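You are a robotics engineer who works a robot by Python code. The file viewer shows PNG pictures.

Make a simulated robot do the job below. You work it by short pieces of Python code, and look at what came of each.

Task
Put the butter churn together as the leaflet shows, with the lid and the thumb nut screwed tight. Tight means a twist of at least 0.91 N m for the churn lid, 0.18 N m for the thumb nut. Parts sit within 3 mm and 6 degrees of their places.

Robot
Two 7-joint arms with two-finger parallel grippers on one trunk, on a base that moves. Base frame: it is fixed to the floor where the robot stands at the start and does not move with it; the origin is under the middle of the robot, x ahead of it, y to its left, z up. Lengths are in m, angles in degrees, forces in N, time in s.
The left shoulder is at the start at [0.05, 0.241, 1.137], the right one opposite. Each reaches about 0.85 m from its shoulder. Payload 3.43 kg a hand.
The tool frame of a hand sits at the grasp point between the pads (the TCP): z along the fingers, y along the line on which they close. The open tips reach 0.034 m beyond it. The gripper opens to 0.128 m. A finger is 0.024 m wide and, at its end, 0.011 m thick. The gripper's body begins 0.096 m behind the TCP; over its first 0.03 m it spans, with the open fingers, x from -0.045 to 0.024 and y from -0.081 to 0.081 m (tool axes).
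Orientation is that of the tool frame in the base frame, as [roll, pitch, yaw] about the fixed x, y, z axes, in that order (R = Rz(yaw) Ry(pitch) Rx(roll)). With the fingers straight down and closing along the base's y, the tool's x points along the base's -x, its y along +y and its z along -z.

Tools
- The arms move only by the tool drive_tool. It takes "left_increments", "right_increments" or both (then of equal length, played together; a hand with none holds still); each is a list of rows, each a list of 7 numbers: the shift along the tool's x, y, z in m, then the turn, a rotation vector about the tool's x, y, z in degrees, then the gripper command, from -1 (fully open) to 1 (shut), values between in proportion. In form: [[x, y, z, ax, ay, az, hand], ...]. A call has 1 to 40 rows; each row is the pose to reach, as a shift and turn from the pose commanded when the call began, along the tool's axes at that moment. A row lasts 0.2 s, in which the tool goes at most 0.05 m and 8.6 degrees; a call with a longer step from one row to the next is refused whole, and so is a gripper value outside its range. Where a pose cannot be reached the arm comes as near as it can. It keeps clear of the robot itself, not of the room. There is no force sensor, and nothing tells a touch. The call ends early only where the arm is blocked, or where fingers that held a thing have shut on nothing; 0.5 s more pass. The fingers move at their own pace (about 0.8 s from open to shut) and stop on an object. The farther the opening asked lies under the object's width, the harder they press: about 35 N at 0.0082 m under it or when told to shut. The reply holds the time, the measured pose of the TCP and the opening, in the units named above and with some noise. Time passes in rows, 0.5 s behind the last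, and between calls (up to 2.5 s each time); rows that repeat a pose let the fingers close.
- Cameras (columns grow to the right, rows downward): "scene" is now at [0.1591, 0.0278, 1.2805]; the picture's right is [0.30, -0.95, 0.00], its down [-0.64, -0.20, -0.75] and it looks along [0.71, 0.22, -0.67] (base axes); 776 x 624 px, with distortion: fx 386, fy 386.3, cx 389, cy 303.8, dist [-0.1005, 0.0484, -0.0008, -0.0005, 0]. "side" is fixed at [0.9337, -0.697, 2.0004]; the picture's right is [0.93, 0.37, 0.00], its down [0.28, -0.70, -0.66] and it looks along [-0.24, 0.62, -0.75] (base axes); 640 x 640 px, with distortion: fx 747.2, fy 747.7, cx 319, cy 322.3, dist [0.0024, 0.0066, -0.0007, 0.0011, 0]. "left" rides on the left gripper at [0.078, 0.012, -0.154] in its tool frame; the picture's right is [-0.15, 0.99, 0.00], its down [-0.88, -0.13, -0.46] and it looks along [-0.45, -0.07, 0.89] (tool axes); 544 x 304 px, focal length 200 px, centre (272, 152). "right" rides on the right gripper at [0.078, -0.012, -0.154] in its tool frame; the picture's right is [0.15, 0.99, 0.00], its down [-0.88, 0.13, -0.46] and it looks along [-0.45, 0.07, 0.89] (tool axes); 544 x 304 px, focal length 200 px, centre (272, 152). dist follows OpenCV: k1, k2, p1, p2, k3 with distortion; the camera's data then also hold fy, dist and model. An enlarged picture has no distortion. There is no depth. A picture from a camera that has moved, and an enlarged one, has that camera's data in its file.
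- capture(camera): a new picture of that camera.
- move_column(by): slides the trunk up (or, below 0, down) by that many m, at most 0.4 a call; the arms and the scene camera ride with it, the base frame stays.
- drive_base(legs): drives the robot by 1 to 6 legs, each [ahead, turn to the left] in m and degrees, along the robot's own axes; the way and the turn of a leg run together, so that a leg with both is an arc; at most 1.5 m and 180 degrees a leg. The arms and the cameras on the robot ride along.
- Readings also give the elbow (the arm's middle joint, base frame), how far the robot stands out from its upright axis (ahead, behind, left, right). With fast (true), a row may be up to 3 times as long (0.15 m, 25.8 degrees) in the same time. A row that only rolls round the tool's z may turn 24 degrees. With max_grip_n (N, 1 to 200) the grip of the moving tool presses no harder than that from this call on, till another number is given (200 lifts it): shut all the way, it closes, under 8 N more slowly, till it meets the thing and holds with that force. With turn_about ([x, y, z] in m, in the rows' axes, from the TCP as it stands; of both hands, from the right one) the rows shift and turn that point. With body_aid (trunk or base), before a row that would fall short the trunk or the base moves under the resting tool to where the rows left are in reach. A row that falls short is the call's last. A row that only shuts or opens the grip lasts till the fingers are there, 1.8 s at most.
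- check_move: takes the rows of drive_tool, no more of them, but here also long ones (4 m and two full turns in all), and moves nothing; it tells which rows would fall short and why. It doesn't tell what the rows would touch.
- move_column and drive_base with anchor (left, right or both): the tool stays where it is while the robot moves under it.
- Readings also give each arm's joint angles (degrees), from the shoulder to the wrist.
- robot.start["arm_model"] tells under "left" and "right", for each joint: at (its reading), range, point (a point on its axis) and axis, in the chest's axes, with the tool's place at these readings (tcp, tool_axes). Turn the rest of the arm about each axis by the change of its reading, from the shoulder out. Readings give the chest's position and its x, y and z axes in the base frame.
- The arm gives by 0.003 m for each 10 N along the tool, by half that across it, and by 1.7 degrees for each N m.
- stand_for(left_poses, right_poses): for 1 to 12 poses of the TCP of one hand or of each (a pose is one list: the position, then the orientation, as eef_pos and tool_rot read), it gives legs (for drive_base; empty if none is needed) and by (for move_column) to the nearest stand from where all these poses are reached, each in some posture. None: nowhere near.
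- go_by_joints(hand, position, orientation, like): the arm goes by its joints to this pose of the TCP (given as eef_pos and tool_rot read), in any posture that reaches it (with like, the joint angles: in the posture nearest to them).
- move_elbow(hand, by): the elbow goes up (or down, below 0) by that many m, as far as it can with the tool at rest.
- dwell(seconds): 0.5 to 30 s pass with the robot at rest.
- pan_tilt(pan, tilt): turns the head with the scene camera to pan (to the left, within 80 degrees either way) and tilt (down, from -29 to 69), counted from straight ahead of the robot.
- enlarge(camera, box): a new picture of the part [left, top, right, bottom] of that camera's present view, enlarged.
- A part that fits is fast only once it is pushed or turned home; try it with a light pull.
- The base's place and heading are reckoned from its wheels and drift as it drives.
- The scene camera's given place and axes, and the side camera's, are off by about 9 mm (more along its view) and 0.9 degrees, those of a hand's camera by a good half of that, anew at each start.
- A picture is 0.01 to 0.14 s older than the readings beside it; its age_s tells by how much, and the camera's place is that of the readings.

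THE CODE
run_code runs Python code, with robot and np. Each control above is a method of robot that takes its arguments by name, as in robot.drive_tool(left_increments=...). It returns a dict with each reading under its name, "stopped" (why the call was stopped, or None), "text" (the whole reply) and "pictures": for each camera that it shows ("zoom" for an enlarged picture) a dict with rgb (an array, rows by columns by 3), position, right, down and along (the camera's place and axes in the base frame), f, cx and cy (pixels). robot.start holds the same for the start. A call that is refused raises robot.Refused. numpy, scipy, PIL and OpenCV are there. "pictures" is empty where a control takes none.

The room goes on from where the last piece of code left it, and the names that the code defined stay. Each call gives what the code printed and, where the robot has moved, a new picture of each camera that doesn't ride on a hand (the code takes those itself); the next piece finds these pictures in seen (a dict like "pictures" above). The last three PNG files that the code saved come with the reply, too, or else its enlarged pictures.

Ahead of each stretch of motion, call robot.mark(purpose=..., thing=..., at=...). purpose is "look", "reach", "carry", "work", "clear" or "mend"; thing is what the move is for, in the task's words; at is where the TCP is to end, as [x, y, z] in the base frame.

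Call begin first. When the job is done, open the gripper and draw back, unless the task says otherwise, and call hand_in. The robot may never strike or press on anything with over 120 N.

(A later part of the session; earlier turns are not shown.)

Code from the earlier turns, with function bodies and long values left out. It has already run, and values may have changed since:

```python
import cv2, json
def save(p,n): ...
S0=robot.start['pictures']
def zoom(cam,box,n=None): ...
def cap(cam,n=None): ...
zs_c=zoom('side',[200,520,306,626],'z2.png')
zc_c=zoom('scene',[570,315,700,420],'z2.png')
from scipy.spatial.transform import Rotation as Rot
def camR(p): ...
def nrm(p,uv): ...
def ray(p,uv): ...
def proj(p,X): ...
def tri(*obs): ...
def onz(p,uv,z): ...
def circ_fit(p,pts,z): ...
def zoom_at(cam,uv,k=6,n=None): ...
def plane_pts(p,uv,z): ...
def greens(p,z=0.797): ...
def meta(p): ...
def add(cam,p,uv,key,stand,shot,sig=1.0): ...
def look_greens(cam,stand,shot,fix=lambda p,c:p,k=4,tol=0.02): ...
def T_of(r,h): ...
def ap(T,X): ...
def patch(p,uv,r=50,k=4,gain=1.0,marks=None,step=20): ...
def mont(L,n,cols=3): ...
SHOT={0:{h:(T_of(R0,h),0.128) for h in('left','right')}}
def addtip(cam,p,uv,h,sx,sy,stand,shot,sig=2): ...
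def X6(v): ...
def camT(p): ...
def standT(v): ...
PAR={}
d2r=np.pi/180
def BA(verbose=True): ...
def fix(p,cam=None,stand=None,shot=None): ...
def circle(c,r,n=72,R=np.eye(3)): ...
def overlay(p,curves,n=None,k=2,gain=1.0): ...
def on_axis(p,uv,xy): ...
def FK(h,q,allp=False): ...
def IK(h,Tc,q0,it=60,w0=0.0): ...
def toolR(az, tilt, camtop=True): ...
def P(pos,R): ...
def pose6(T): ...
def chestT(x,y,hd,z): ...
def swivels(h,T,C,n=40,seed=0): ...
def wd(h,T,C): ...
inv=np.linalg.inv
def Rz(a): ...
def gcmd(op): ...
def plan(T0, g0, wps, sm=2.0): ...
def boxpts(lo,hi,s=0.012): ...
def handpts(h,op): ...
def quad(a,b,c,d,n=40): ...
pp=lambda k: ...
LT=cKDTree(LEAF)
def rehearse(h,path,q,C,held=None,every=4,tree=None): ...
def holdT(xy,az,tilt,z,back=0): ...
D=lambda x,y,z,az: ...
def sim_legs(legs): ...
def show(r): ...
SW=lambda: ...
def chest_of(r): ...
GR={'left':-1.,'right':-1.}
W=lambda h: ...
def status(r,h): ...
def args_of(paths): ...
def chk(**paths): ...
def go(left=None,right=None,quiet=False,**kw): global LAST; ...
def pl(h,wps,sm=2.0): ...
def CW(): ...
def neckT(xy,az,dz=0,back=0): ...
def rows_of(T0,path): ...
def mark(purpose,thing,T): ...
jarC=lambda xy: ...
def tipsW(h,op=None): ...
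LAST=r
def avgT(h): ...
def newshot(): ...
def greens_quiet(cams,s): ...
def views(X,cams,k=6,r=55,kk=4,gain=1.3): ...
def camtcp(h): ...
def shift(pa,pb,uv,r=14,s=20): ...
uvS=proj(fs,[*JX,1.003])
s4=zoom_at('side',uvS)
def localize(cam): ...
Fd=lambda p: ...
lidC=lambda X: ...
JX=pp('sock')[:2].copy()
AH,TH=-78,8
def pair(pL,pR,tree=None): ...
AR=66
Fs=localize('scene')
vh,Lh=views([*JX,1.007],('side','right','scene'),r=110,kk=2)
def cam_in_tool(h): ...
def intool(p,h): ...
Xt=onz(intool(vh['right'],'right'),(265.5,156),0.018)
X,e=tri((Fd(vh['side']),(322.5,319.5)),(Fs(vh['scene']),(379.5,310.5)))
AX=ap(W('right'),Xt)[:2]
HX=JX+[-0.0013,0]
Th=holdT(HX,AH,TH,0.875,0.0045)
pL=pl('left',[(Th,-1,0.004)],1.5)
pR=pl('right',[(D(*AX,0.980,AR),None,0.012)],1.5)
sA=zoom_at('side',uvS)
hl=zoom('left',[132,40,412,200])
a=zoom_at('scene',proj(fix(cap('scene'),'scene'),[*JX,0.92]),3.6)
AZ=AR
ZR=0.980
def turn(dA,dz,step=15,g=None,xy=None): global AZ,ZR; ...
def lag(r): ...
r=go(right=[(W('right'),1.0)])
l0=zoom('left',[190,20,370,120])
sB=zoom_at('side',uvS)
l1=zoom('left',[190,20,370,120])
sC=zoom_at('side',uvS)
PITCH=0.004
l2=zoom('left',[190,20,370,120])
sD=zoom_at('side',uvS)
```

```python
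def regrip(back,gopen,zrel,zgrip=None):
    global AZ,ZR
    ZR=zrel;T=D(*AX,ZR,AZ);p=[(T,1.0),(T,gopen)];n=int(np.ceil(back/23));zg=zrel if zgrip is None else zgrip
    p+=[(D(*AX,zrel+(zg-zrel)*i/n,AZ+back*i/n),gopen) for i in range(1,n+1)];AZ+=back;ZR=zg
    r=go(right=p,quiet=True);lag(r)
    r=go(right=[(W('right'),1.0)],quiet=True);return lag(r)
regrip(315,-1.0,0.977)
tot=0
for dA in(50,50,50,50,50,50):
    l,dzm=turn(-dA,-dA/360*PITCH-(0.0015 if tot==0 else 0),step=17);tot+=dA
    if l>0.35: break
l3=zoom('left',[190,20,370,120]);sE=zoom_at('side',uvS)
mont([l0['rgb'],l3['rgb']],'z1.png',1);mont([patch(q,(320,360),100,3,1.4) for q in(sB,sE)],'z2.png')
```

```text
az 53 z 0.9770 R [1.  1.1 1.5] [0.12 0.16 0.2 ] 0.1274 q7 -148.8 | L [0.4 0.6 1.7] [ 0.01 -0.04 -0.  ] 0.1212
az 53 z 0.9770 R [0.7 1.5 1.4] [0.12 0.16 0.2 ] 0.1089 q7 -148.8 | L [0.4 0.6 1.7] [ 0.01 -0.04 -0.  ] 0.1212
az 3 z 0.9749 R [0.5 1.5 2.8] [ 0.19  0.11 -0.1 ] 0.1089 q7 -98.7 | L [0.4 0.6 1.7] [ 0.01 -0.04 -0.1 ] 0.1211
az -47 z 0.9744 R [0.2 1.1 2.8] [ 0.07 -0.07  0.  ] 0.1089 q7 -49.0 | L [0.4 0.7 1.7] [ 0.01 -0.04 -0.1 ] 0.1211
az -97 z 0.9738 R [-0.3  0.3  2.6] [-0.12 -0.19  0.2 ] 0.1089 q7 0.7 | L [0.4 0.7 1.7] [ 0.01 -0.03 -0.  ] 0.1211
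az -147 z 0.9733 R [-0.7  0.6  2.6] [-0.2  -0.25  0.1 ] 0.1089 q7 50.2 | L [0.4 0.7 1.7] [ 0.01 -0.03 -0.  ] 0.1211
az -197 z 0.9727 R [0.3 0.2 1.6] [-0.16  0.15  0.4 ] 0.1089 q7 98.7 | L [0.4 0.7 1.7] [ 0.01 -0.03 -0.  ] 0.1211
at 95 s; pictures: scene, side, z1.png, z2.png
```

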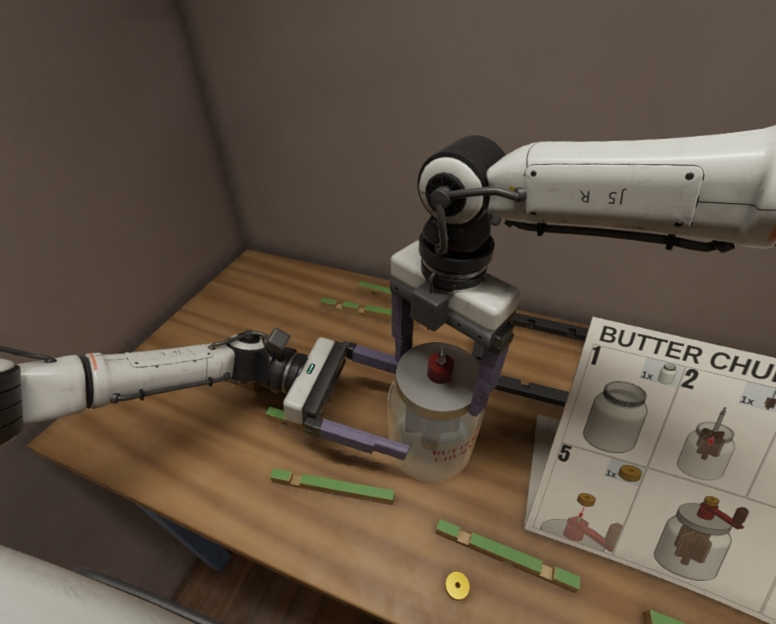

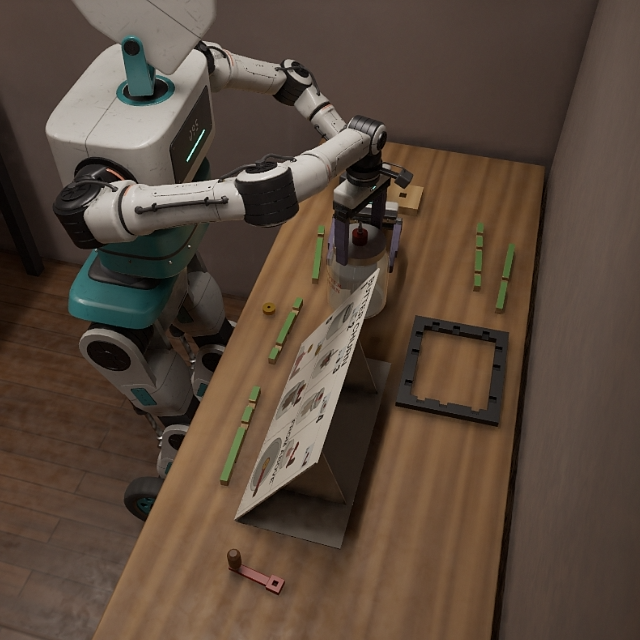

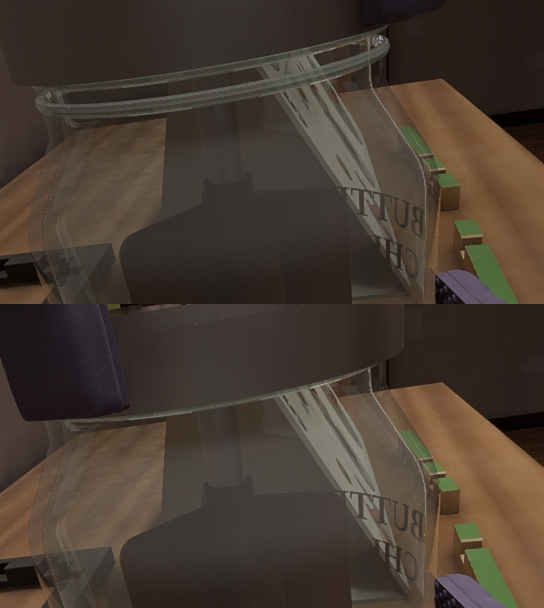

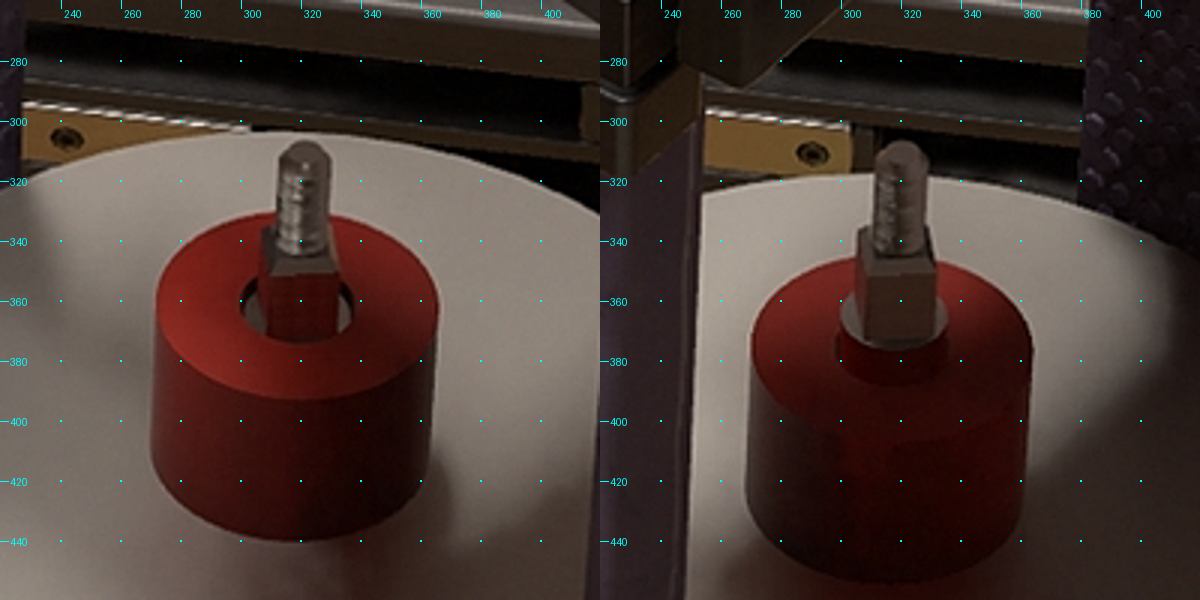

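```python
for dA in(22,22,23):
    l,dzm=turn(-dA,-dA/360*PITCH,step=11.5);tot+=dA
    if l>0.7: break
l3=zoom('left',[190,20,370,120]);sE=zoom_at('side',uvS)
mont([l0['rgb'],l3['rgb']],'z1.png',1);mont([patch(q,(320,360),100,3,1.4) for q in(sB,sE)],'z2.png')
```

```text
az -219 z 0.9725 R [0.4 0.3 1.5] [-0.16  0.13 -0.1 ] 0.1089 q7 120.2 | L [0.4 0.7 1.7] [ 0.11 -0.02 -0.1 ] 0.1211
az -241 z 0.9722 R [0.6 0.4 1.6] [-0.06  0.31  0.1 ] 0.1089 q7 141.2 | L [0.4 0.7 1.7] [ 0.1  -0.01 -0.1 ] 0.1211
az -264 z 0.9720 R [-0.5  0.7  1. ] [ 0.08  0.21 -0.3 ] 0.1089 q7 163.7 | L [0.3 0.7 1.7] [ 0.01 -0.04 -0.2 ] 0.1211
at 98 s; pictures: scene, side, z1.png, z2.png
```

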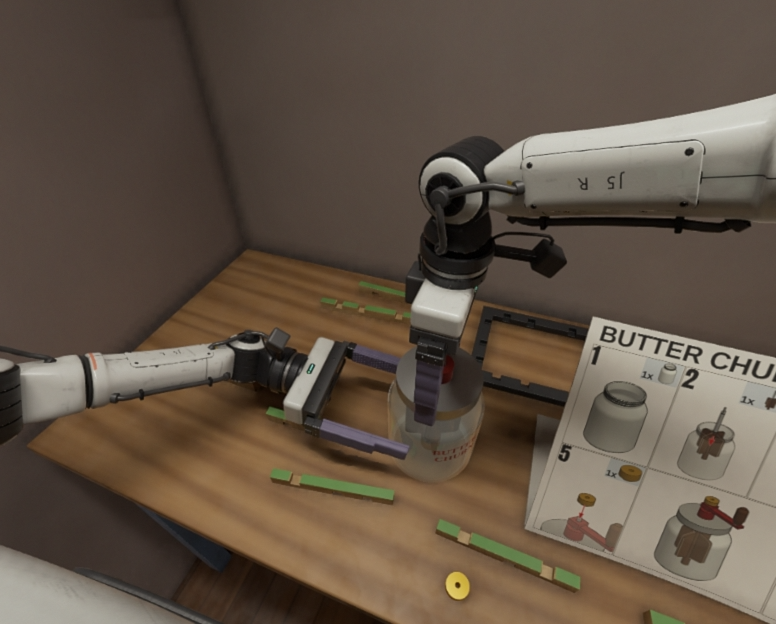

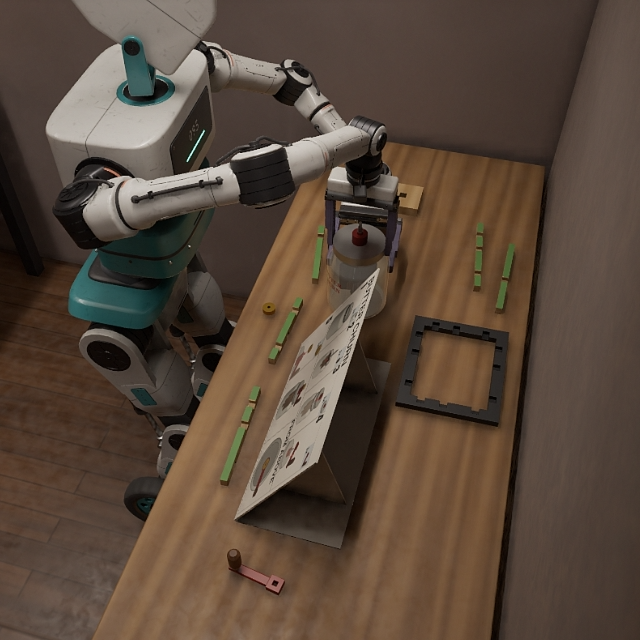

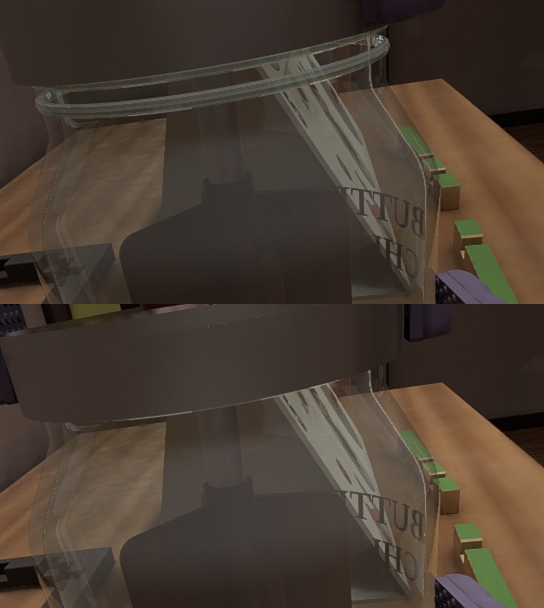

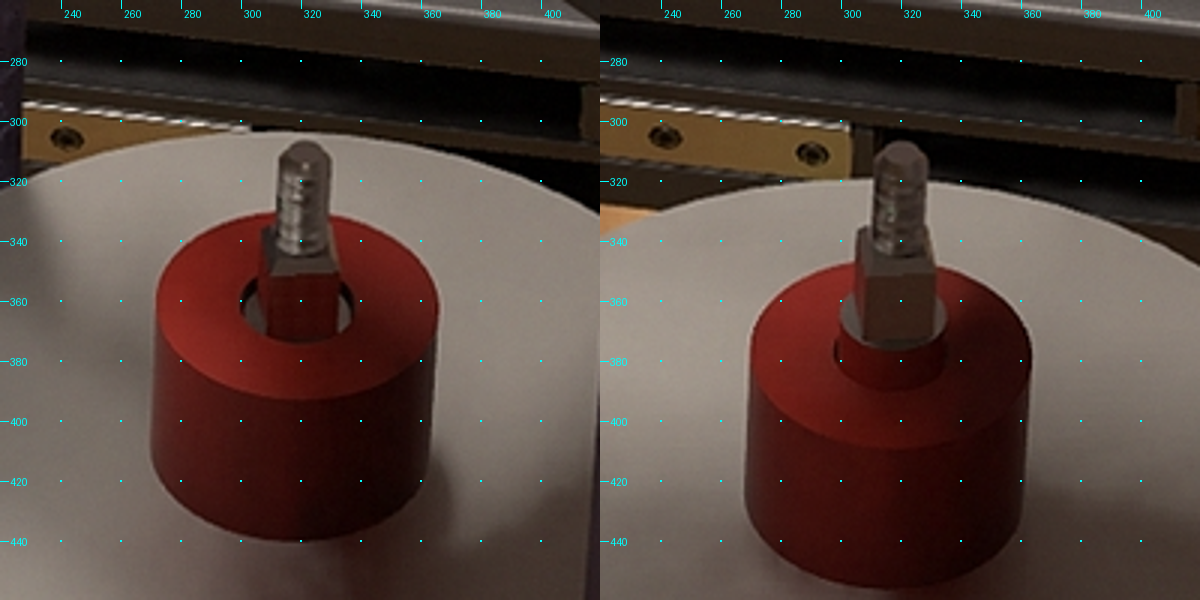

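```python
regrip(180,-1.0,0.9725)
tot=0
for dA in(25,20,15,15,15,15,15,15,15,15):
    l,dzm=turn(-dA,-dA/360*PITCH-(0.0015 if tot==0 else 0),step=10);tot+=dA
    if l>0.6: break
print(tot)
l4=zoom('left',[190,20,370,120]);sF=zoom_at('side',uvS)
print('label shift',shift(l3,l4,(385,215),30))
mont([l3['rgb'],l4['rgb']],'z1.png',1);mont([patch(q,(320,360),100,3,1.4) for q in(sE,sF)],'z2.png')
```

```text
az -84 z 0.9725 R [1.1 0.8 1.4] [0.3  0.03 0.3 ] 0.1282 q7 -12.4 | L [-0.2  0.1 -0.1] [ 0.01 -0.04 -0.  ] 0.1208
az -84 z 0.9725 R [-0.3  0.4 -0.5] [0.08 0.21 0.2 ] 0.1089 q7 -12.4 | L [-0.2  0.1 -0. ] [ 0.1  -0.01 -0.  ] 0.1207
az -109 z 0.9707 R [-0.2  0.3  1. ] [0.03 0.09 0.2 ] 0.1089 q7 12.1 | L [-0.2  0.1 -0. ] [ 0.11 -0.02 -0.  ] 0.1207
az -129 z 0.9705 R [-0.1  0.2  1. ] [0.2  0.09 0.1 ] 0.1089 q7 32.0 | L [-0.2  0.1 -0. ] [ 0.11 -0.02 -0.  ] 0.1207
az -144 z 0.9703 R [-0.3 -0.   2.7] [0.16 0.12 1.5 ] 0.1089 q7 45.7 | L [-0.4  0.5 -0. ] [ 0.11 -0.04 -0.8 ] 0.1205
60
label shift [ 0.91 -0.36  0.66]
at 104 s; pictures: scene, side, z1.png, z2.png
```

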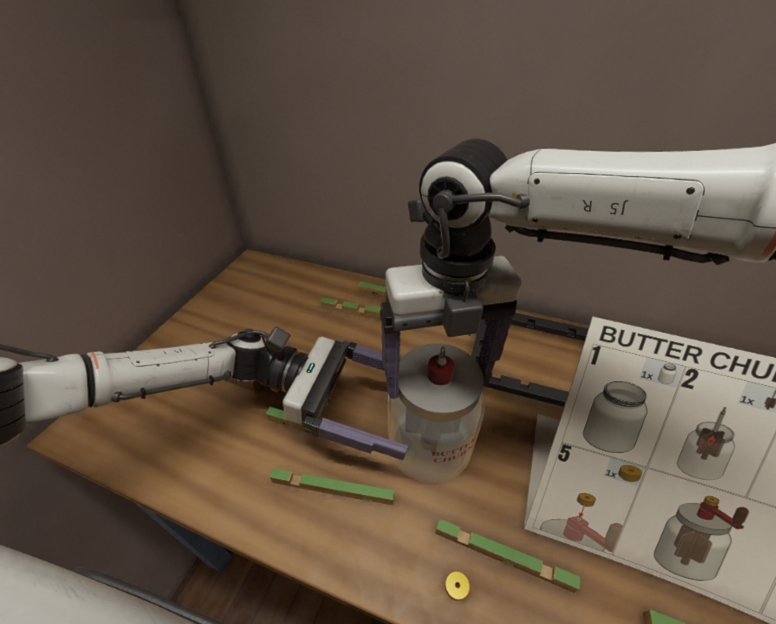

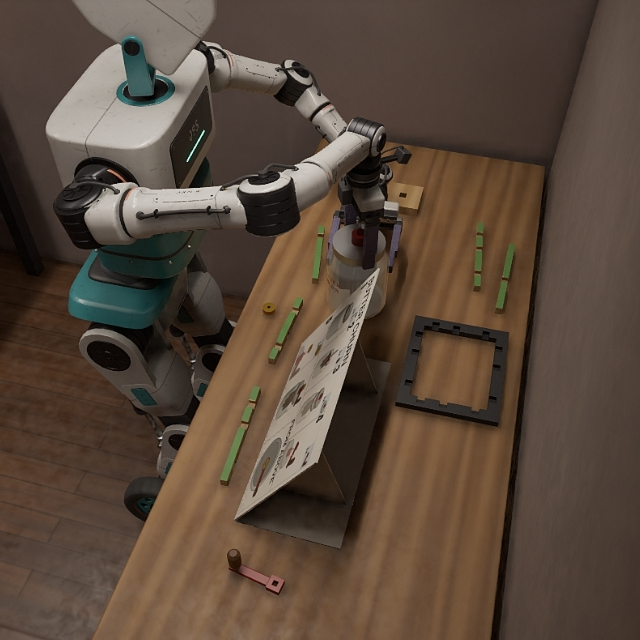

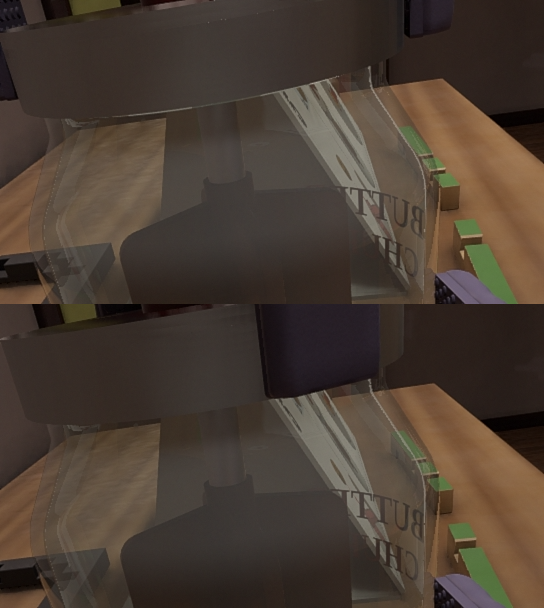

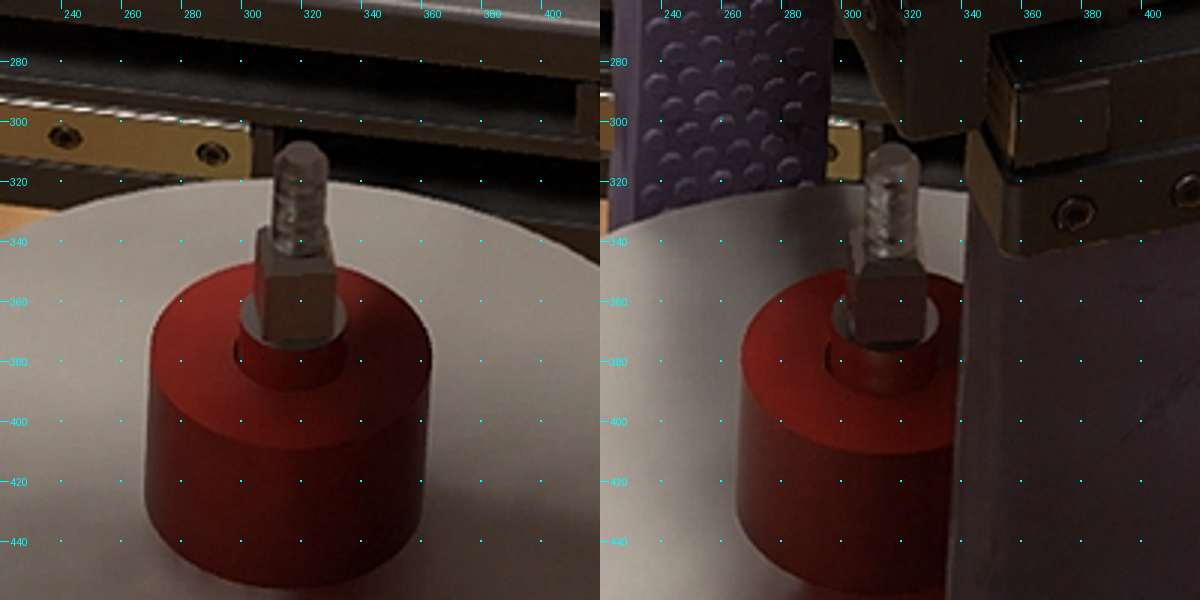

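```python
for i in range(6):
    l,dzm=turn(-3,0,step=3);l5=zoom('left',[190,20,370,120]);print('   label shift',shift(l4,l5,(385,215),30))
    if l>2.35: break
mont([l4['rgb'],l5['rgb']],'z1.png',1)
```

```text
az -147 z 0.9703 R [-0.6 -0.1  2.6] [0.03 0.14 2.1 ] 0.1089 q7 48.2 | L [-0.8  1.  -0. ] [ 0.11 -0.04 -0.9 ] 0.1203
   label shift [0.52 0.17 0.83]
az -150 z 0.9703 R [-1.3 -0.   2.7] [0.12 0.19 1.9 ] 0.1089 q7 51.2 | L [-0.2  2.7  1.1] [ 0.11 -0.04 -1.  ] 0.1201
   label shift [ 1.85 -0.19  0.68]
az -153 z 0.9703 R [-1.4 -0.1  2.7] [0.26 0.14 2.4 ] 0.1089 q7 53.8 | L [-0.1  2.8  1.1] [ 0.11 -0.05 -1.2 ] 0.1201
   label shift [-5.1  -2.07  0.63]
at 106 s; pictures: scene, side, z1.png
```

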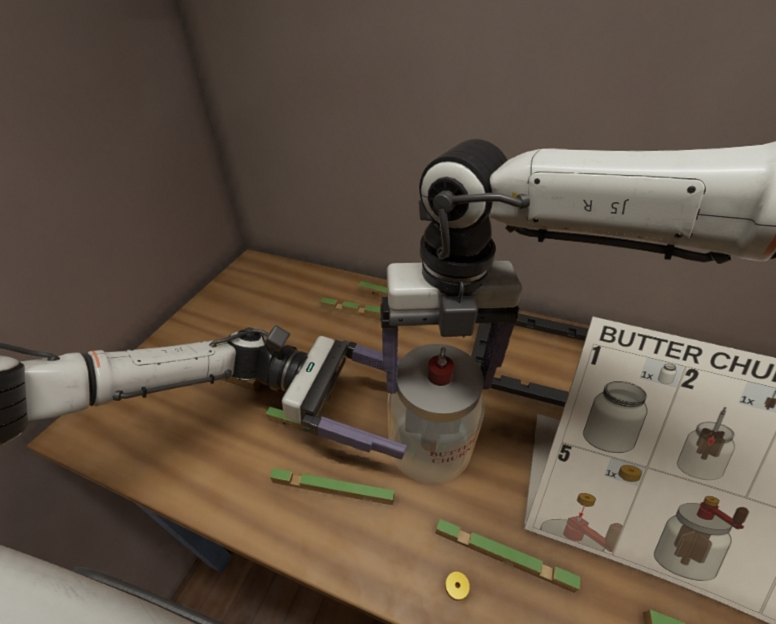

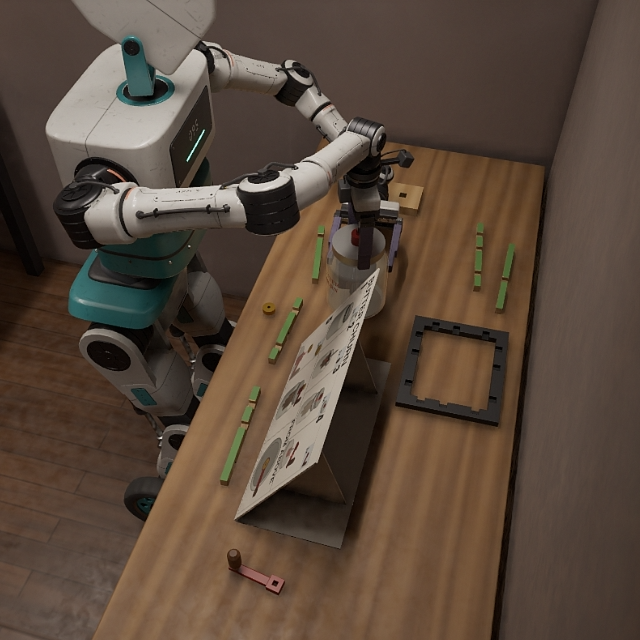

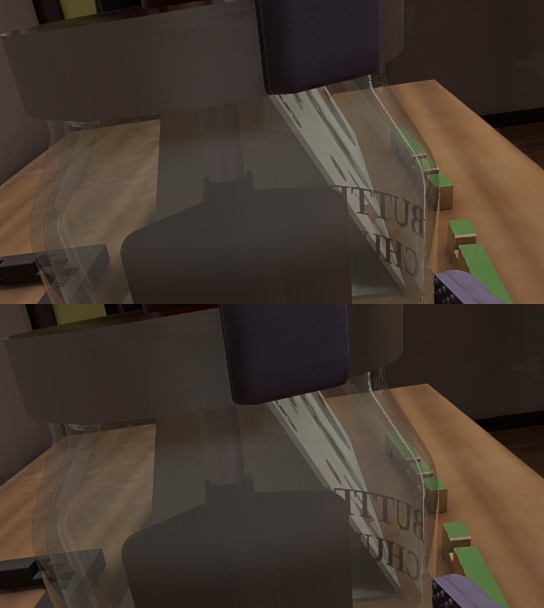

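```python
l,dzm=turn(-2.5,0,step=3)
fc,fcc=fix(zs_c,'side'),fix(zc_c,'scene',stand=0,shot=0)
cs=[tri((fc,a),(fcc,b)) for a,b in[((436,327),(334,191)),((512,361),(417,209)),((474,439),(427,265)),((396,403),(341,246))]]
for c in cs: print(c)
zc=np.mean([c[0][2] for c in cs])
Q=np.array([onz(fc,u,zc) for u in[(436,327),(512,361),(474,439),(396,403)]]);Hh=np.array([onz(fc,u,zc) for u in[(446,361),(475,374),(461,403),(431,390)]])
for A in(Q,Hh): print(A.mean(0),[(np.linalg.norm(A[i]-A[i-1]).round(4),(np.degrees(np.arctan2(*(A[i]-A[i-1])[1::-1]))%90).round(1)) for i in range(4)])
d=pp('crank')-pp('knob');print(pp('crank'),pp('knob'),np.degrees(np.arctan2(d[1],d[0])),np.hypot(*d[:2]))
zs_c2=zoom('side',[200,520,306,626],'z1.png');print(shift(zs_c,zs_c2,(453,382),50))
# width of the gripper's rail
f4=fix(s4,'side');print(np.linalg.norm(onz(f4,(128,180),1.075)-onz(f4,(530,213),1.075)))
```

```text
az -156 z 0.9703 R [-1.5 -0.2  2.7] [0.   0.22 2.9 ] 0.1089 q7 55.6 | L [-0.2  3.2  1.1] [ 0.01 -0.04 -1.3 ] 0.1194
(array([ 0.6766, -0.2426,  0.8018]), array([0.0057, 0.0057]))
(array([ 0.6908, -0.2561,  0.7993]), array([0.0099, 0.0099]))
(array([ 0.6874, -0.2694,  0.778 ]), array([0.0068, 0.0068]))
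(array([ 0.6728, -0.2552,  0.7809]), array([0.0095, 0.0095]))
[ 0.6822 -0.2555  0.79  ] [(np.float64(0.0235), np.float64(86.7)), (np.float64(0.0233), np.float64(87.6)), (np.float64(0.0237), np.float64(87.9)), (np.float64(0.0238), np.float64(87.2))]
[ 0.6818 -0.2555  0.79  ] [(np.float64(0.0089), np.float64(87.0)), (np.float64(0.0089), np.float64(87.6)), (np.float64(0.0088), np.float64(88.3)), (np.float64(0.0091), np.float64(88.4))]
[ 0.6819 -0.2558  0.7906] [ 0.6077 -0.2521  0.8369] -2.859531722980922 0.07425233618828075
[-0.02  0.02  1.  ]
0.12936536244856478
at 107 s; pictures: scene, side, z1.png
```

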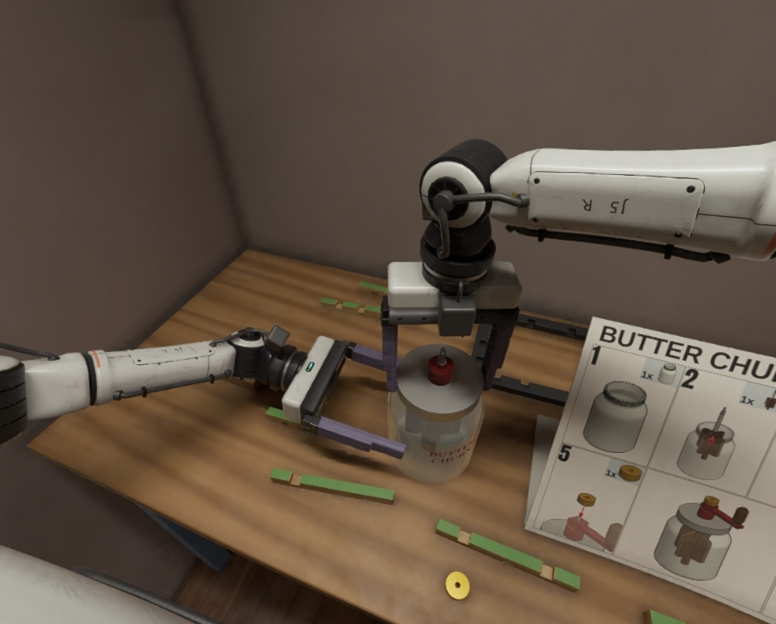

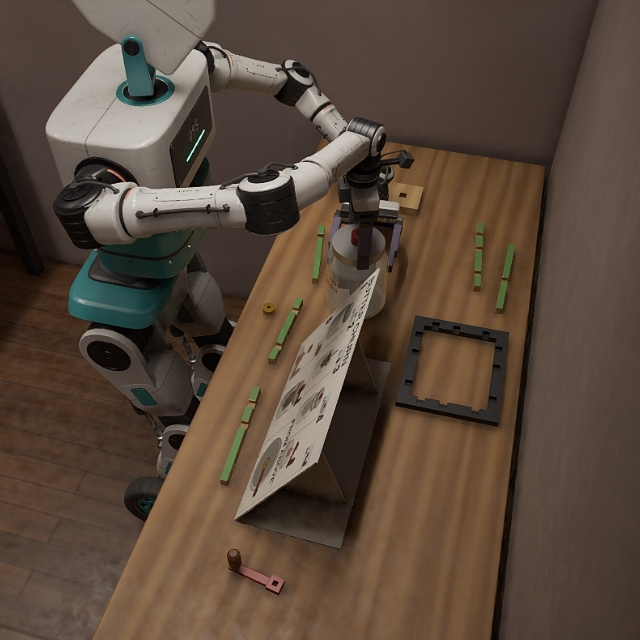

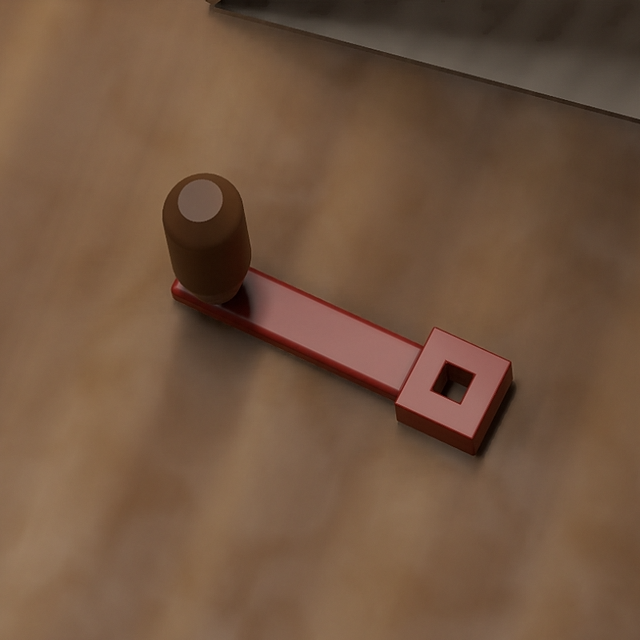

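```python
def handpts(h,op):
    cy=0.012 if h=='left' else -0.012
    L=[boxpts([-0.025,-0.067,-0.15],[0.025,0.067,-0.096]),boxpts([-0.047,-0.02,-0.15],[-0.02,0.02,-0.10]),boxpts([0.03,cy-0.018,-0.185],[0.102,cy+0.018,-0.145]),boxpts([-0.04,-0.04,-0.19],[0.04,0.04,-0.15])]
    L+=[circle([0,0,z],0.055,24) for z in np.arange(-0.28,-0.19,0.015)]
    for s in(-1,1):
        L+=[boxpts([-0.012,op/2,0],[0.012,op/2+0.011,0.034])*[1,s,1],boxpts([-0.012,op/2,-0.11],[0.012,op/2+0.017,0])*[1,s,1]]
    return np.vstack(L)
KX=pp('crank')[:2].copy();AK=-182.7
T1=D(*AX,0.9722,AZ+3.5);g45=gcmd(0.046)
pR=[(D(*AX,0.9712,AZ+2),1.0),(T1,1.0),(T1,-1.0)]
pR2=plan(T1,-1.0,[(D(*AX,1.055,AZ+3.5),None,0.03),(D(0.555,0.27,1.07,-165),gcmd(0.08),0.045),(D(0.575,-0.1,1.04,-180),g45,0.045),(D(0.63,-0.27,0.98,AK),None,0.04),(D(KX[0]-0.003,KX[1]-0.018,0.90,AK),None,0.03),(D(KX[0],KX[1]-0.003,0.85,AK),None,0.018)],2.5)
def knobT(K,az,back=0,tilt=8):
    R=toolR(az,tilt);return P(np.array(K)-R[:,2]*(0.02+back),R)
KN=np.r_[JX+0.0743*np.array([np.cos(118*d2r),np.sin(118*d2r)]),1.02]
Tl=W('left');pL=[(Tl,GR['left'])]*2+[(Tl,-1.0)]
pL2=plan(Tl,-1.0,[(holdT(HX,AH,TH,0.885,0.05),None,0.02),(P(knobT(KN,-72,0.06)[:3,3]-[0,0,0.06],toolR(-74,8)),gcmd(0.1),0.025),(knobT(KN,-70,0.07),gcmd(0.06),0.02)],2.5)
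pair(pL2,pR2[:16])
rehearse('left',pL2,LAST['left_joint angles'],CW());rehearse('right',pR2+[(D(*KX,0.815,AK),g45)],LAST['right_joint angles'],CW(),every=3)
print(robot.check_move(**args_of({'left':pL+pL2,'right':pR+pR2}))['text'])
```

```text
0 0.070/0.006/0.009  1 0.085/0.008/0.009  2 0.109/0.019/0.028  3 0.123/0.025/0.045  4 0.130/0.032/0.032  5 0.149/0.040/0.043  6 0.185/0.054/0.074  7 0.227/0.062/0.098  8 0.272/0.070/0.131  9 0.316/0.076/0.170  10 0.361/0.084/0.212  11 0.403/0.091/0.256  12 0.444/0.094/0.300  13 0.485/0.094/0.345  14 0.526/0.094/0.389  15 0.564/0.094/0.428  
0 [0.57  0.465 0.869] [  45.   50.  -78.   77.  -15.   57. -118.] err 0.0001 arm 0.400 hand 0.180 zmin 0.836 elbow [0.27 0.77 1.05] 
4 [0.552 0.517 0.903] [  46.   59.  -76.   82.  -14.   61. -116.] err 0.0000 arm 0.455 hand 0.236 zmin 0.870 elbow [0.24 0.8  1.08] 
8 [0.524 0.548 0.982] [  48.   74.  -74.   98.  -10.   57. -111.] err 0.0000 arm 0.498 hand 0.279 zmin 0.950 elbow [0.19 0.83 1.13] 
12 [0.519 0.556 1.033] [  51.   81.  -71.  105.   -8.   54. -106.] err 0.0000 arm 0.513 hand 0.293 zmin 1.000 elbow [0.16 0.83 1.16] 
0 [0.583 0.406 0.979] [ 104.    1. -105.   77.  -73.   79.   55.] err 0.0001 arm 0.172 hand 0.078 zmin 0.945 elbow [0.53 0.11 1.26] 
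3 [0.581 0.393 1.046] [ 110.    3. -100.   78.  -69.   85.   55.] err 0.0000 arm 0.221 hand 0.081 zmin 1.012 elbow [0.52 0.1  1.3 ] 
6 [0.559 0.279 1.067] [ 116.   25. -101.  102.  -67.   85.   67.] err 0.0000 arm 0.234 hand 0.071 zmin 1.033 elbow [ 0.51 -0.02  1.32] 
9 [0.562 0.147 1.06 ] [ 119.   49. -105.  116.  -70.   88.   64.] err 0.0000 arm 0.230 hand 0.083 zmin 1.026 elbow [ 0.46 -0.14  1.3 ] 
12 [0.569 0.015 1.049] [ 121.   71. -109.  117.  -76.   95.   50.] err 0.0000 arm 0.224 hand 0.086 zmin 1.015 elbow [ 0.38 -0.22  1.25] 
15 [ 0.581 -0.112  1.034] [ 122.   86. -110.  108.  -84.  101.   31.] err 0.0000 arm 0.212 hand 0.078 zmin 1.000 elbow [ 0.32 -0.25  1.21] 
18 [ 0.613 -0.218  0.998] [ 119.   87. -114.   88.  -89.   95.   12.] err 0.0000 arm 0.175 hand 0.043 zmin 0.964 elbow [ 0.32 -0.25  1.21] 
21 [ 0.653 -0.272  0.943] [ 110.   78. -119.   67.  -83.   83.   -1.] err 0.0000 arm 0.137 hand 0.053 zmin 0.909 elbow [ 0.36 -0.23  1.21] 
24 [ 0.68  -0.268  0.879] [  98.   70. -121.   57.  -74.   72.   -5.] err 0.0000 arm 0.084 hand 0.036 zmin 0.845 elbow [ 0.4  -0.21  1.2 ] 
27 [ 0.682 -0.259  0.85 ] [  94.   68. -122.   56.  -72.   68.   -4.] err 0.0000 arm 0.063 hand 0.024 zmin 0.816 elbow [ 0.41 -0.21  1.19] 
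28 [ 0.682 -0.256  0.815] [  88.   66. -122.   53.  -69.   63.   -6.] err 0.0000 arm 0.051 hand 0.021 zmin 0.781 elbow [ 0.42 -0.2   1.18] 
every row is in reach
at 107 s; pictures: scene, side
```

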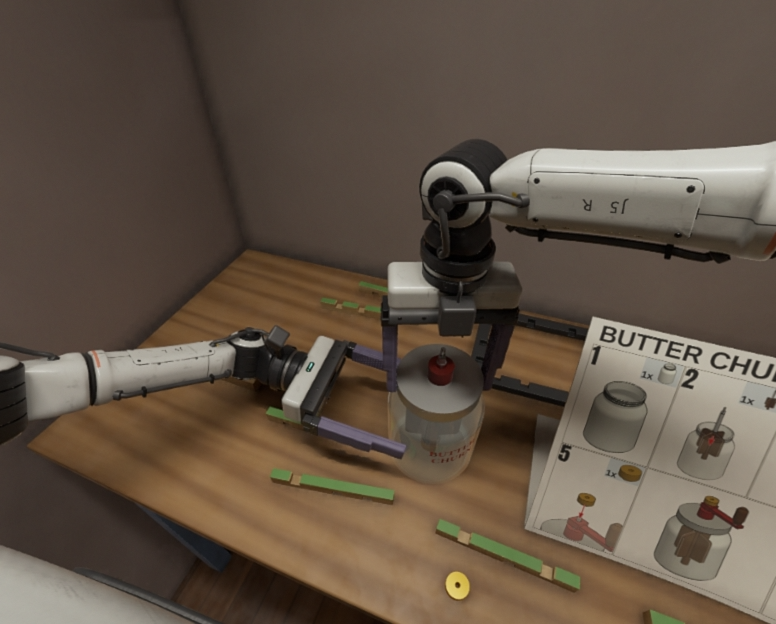

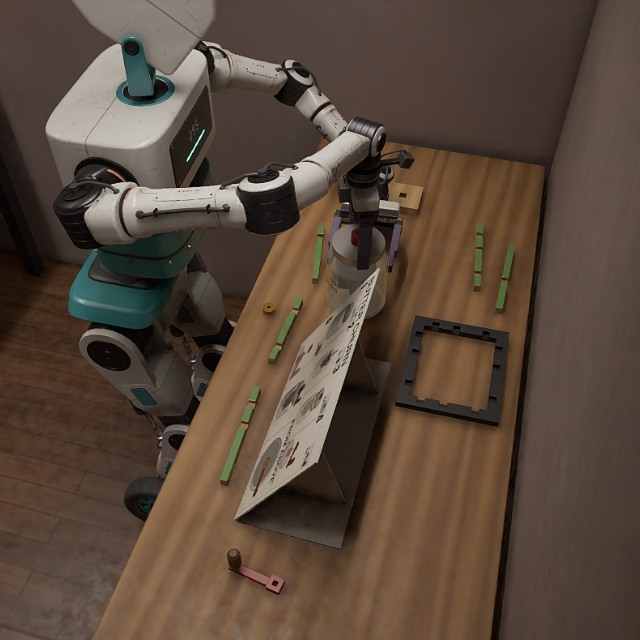

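```python
mark('clear','churn lid',D(*AX,1.055,AZ))
r=go(left=[(Tl,GR['left'])]*2+[(Tl,-1.0),(Tl,-1.0)],right=pR[:2]+[(T1,1.0),(T1,-1.0)])
mark('reach','crank',D(*KX,0.815,AK))
r=go(left=pL2,right=pR2)
hk=zoom_at('right',proj(fix(cap('right'),'right'),pp('crank')),5)
sq=lambda c,a,ang:np.array(c)+np.array([[a,a,0],[-a,a,0],[-a,-a,0],[a,-a,0]])@Rz(ang).T
overlay(fix(hk),[sq(pp('crank'),0.0118,-2.7),sq(pp('crank'),0.0045,-2.7)],'z1.png')
b=zoom('side',[170,420,350,600],'z2.png')
vt,Lt=views([*JX,0.995],('scene','side','left'),r=75,kk=3);mont(Lt,'z3.png')
```

```text
left cmd [0.571  0.4617 0.8678] meas-cmd mm [-1.1 -0.3  1.1] rot(world) deg [ 0.1  -0.01 -0.1 ] open 0.1279 q [45.4, 49.3, -78.0, 77.7, -15.4, 56.1, -117.8] elbow [0.27 0.77 1.05] chestz 1.1964
right cmd [0.5834 0.4057 0.9722] meas-cmd mm [ 1.3 -0.1  0.4] rot(world) deg [ 0.18 -0.13 -0.1 ] open 0.1278 q [103.2, 0.8, -105.1, 77.8, -73.8, 78.4, 55.0] elbow [0.52 0.11 1.26] chestz 1.1964
left cmd [0.5188 0.5555 1.0325] meas-cmd mm [ 1.1  1.3 -0.9] rot(world) deg [0.16 0.14 0.21] open 0.0599 q [50.7, 80.9, -71.0, 105.5, -8.4, 53.2, -105.8] elbow [0.16 0.83 1.16] chestz 1.1976
right cmd [ 0.6819 -0.2588  0.85  ] meas-cmd mm [ 0.5  1.4 -1.3] rot(world) deg [ 0.2  -0.11  0.  ] open 0.0456 q [91.3, 68.7, -118.3, 56.0, -73.4, 68.0, -4.0] elbow [ 0.4  -0.21  1.19] chestz 1.1976
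scene [382.2 308.5]; side [320.  320.8]; left [270.5 151.3];
at 114 s; pictures: scene, side, z1.png, z2.png, z3.png
```

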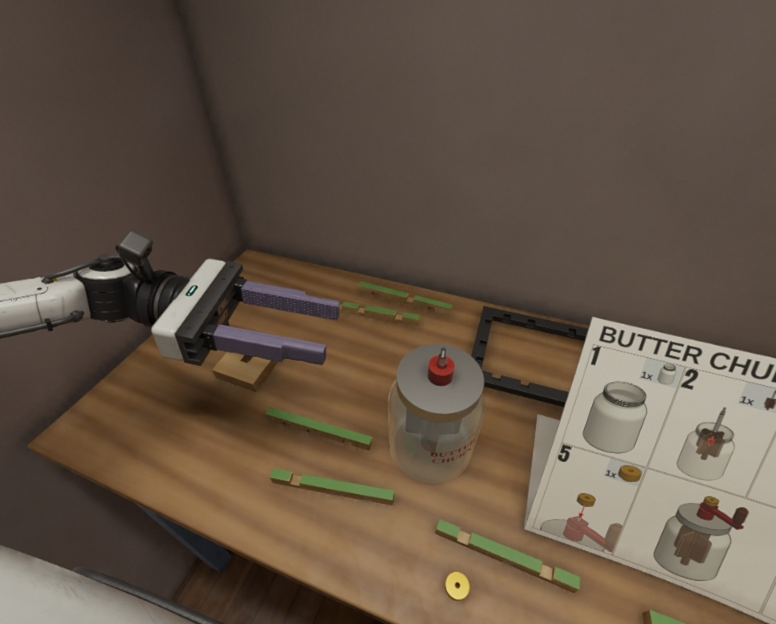

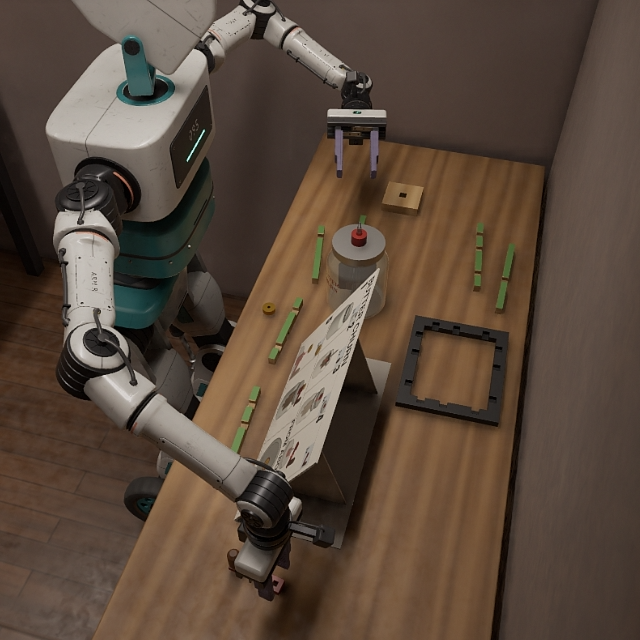

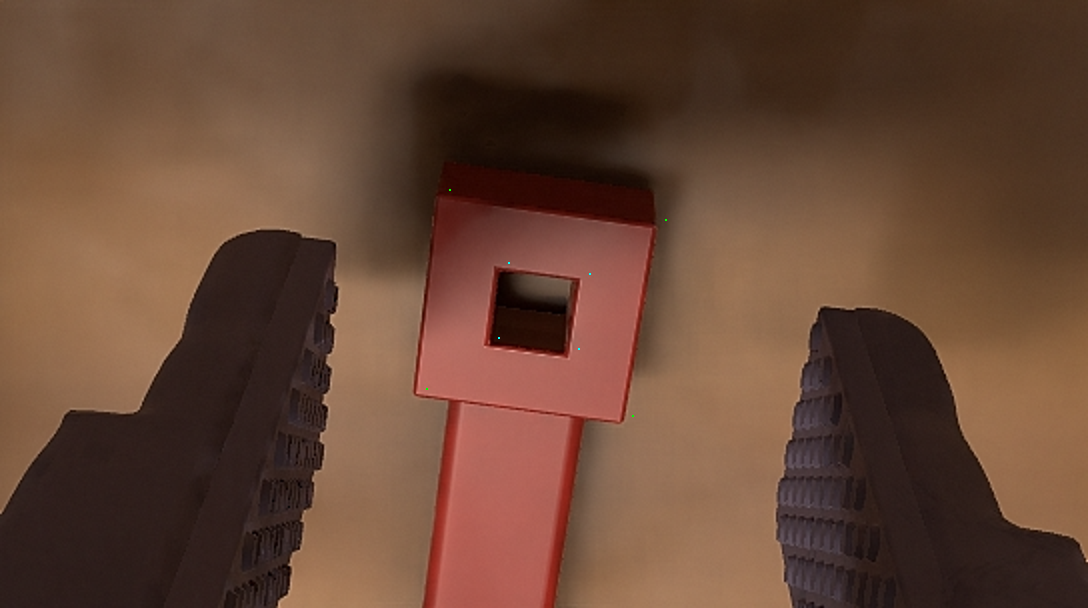

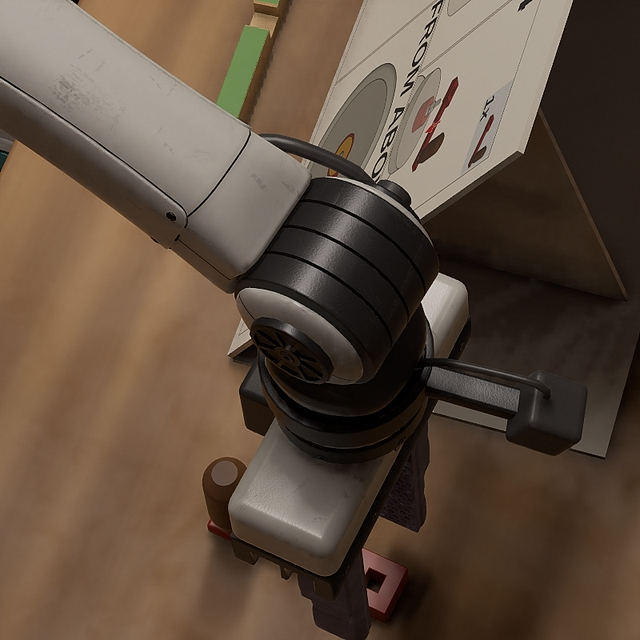

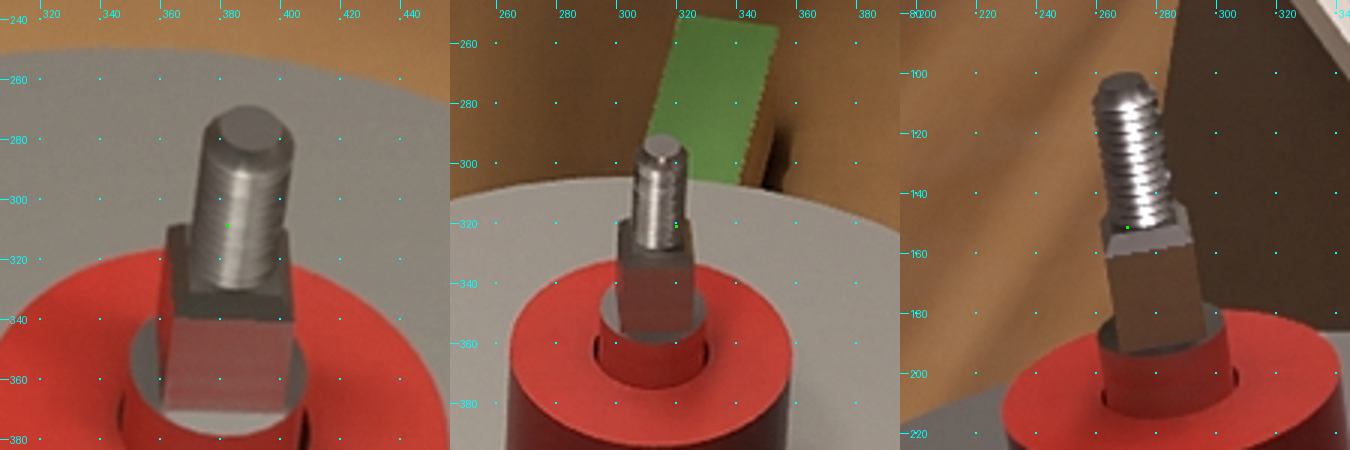

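```python
Fs=localize('scene')
TIP,e=tri((Fs(vt['scene']),(390,276.5)),(Fd(vt['side']),(315.3,294)),(fix(vt['left']),(268.5,103)));print(TIP,e)
TIP,e=tri((Fs(vt['scene']),(390,276.5)),(Fd(vt['side']),(315.3,294)));print(TIP,e)
def ang(p,a,b,z):
    d=onz(p,b,z)-onz(p,a,z);return round(np.degrees(np.arctan2(d[1],d[0]))%90,1),np.linalg.norm(d).round(4)
print(ang(Fs(vt['scene']),(363.5,339.5),(404.7,340.5),0.9925),ang(Fs(vt['scene']),(363.5,339.5),(362.5,309.5),0.9925),ang(Fs(vt['scene']),(361.5,370),(402,371),0.9828),ang(Fd(vt['side']),(302.5,334),(326,333.5),0.9925),ang(fix(vt['left']),(263.5,161),(292.5,156.5),0.9925))
ht=intool(hk,'right');zt=0.85-0.0005-0.7906
Q=np.array([onz(ht,(np.array(u)/2-.5),zt) for u in[(437,195),(656,226),(623,422),(415,394)]]);print(Q,Q.mean(0),ap(W('right'),Q.mean(0)))
print([ang(ht,np.array(a)/2,np.array(b)/2,zt) for a,b in[((437,195),(656,226)),((656,226),(623,422)),((623,422),(415,394)),((415,394),(437,195))]])
KG=ap(W('right'),Q.mean(0))[:2]
Tg=D(*KG,0.8155,AK)
print('clear',LT.query(ap(Tg,handpts('right',0.046)))[0].min())
r=go(right=pl('right',[(Tg,gcmd(0.04),0.01)],1.5)+[(Tg,1.0)])
hk2=zoom_at('right',proj(fix(cap('right'),'right'),pp('crank')),5);save(cv2.resize(hk2['rgb'],None,fx=2,fy=2,interpolation=cv2.INTER_CUBIC),'z1.png')
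b=zoom('side',[200,500,320,620],'z2.png')
```

```text
scene 11 corr [ 0.   0.  -0.1 -0.   0.1 -0.1] med res 0.11
[0.5826 0.4047 1.0077] [0.0007 0.0002 0.0008]
[0.5823 0.4049 1.0071] [0.0001 0.0001]
(np.float64(24.9), np.float64(0.0082)) (np.float64(22.7), np.float64(0.0079)) (np.float64(24.9), np.float64(0.0082)) (np.float64(23.7), np.float64(0.0079)) (np.float64(22.6), np.float64(0.0081))
[[ 0.0096 -0.0154  0.0589]
 [ 0.0094  0.0086  0.0589]
 [-0.0143  0.0085  0.0589]
 [-0.0141 -0.0153  0.0589]] [-0.0023 -0.0034  0.0589] [ 0.6797 -0.2553  0.7911]
[(np.float64(0.4), np.float64(0.0239)), (np.float64(0.1), np.float64(0.0237)), (np.float64(0.4), np.float64(0.0239)), (np.float64(89.9), np.float64(0.0237))]
clear 0.020402296870591197
right cmd [ 0.6797 -0.2553  0.8155] meas-cmd mm [ 0.4  1.2 -1.7] rot(world) deg [ 0.3  -0.01  0.  ] open 0.023 q [85.7, 66.7, -117.9, 53.9, -71.0, 63.7, -4.9] elbow [ 0.41 -0.2   1.18] chestz 1.1976
at 116 s; pictures: scene, side, z1.png, z2.png
```

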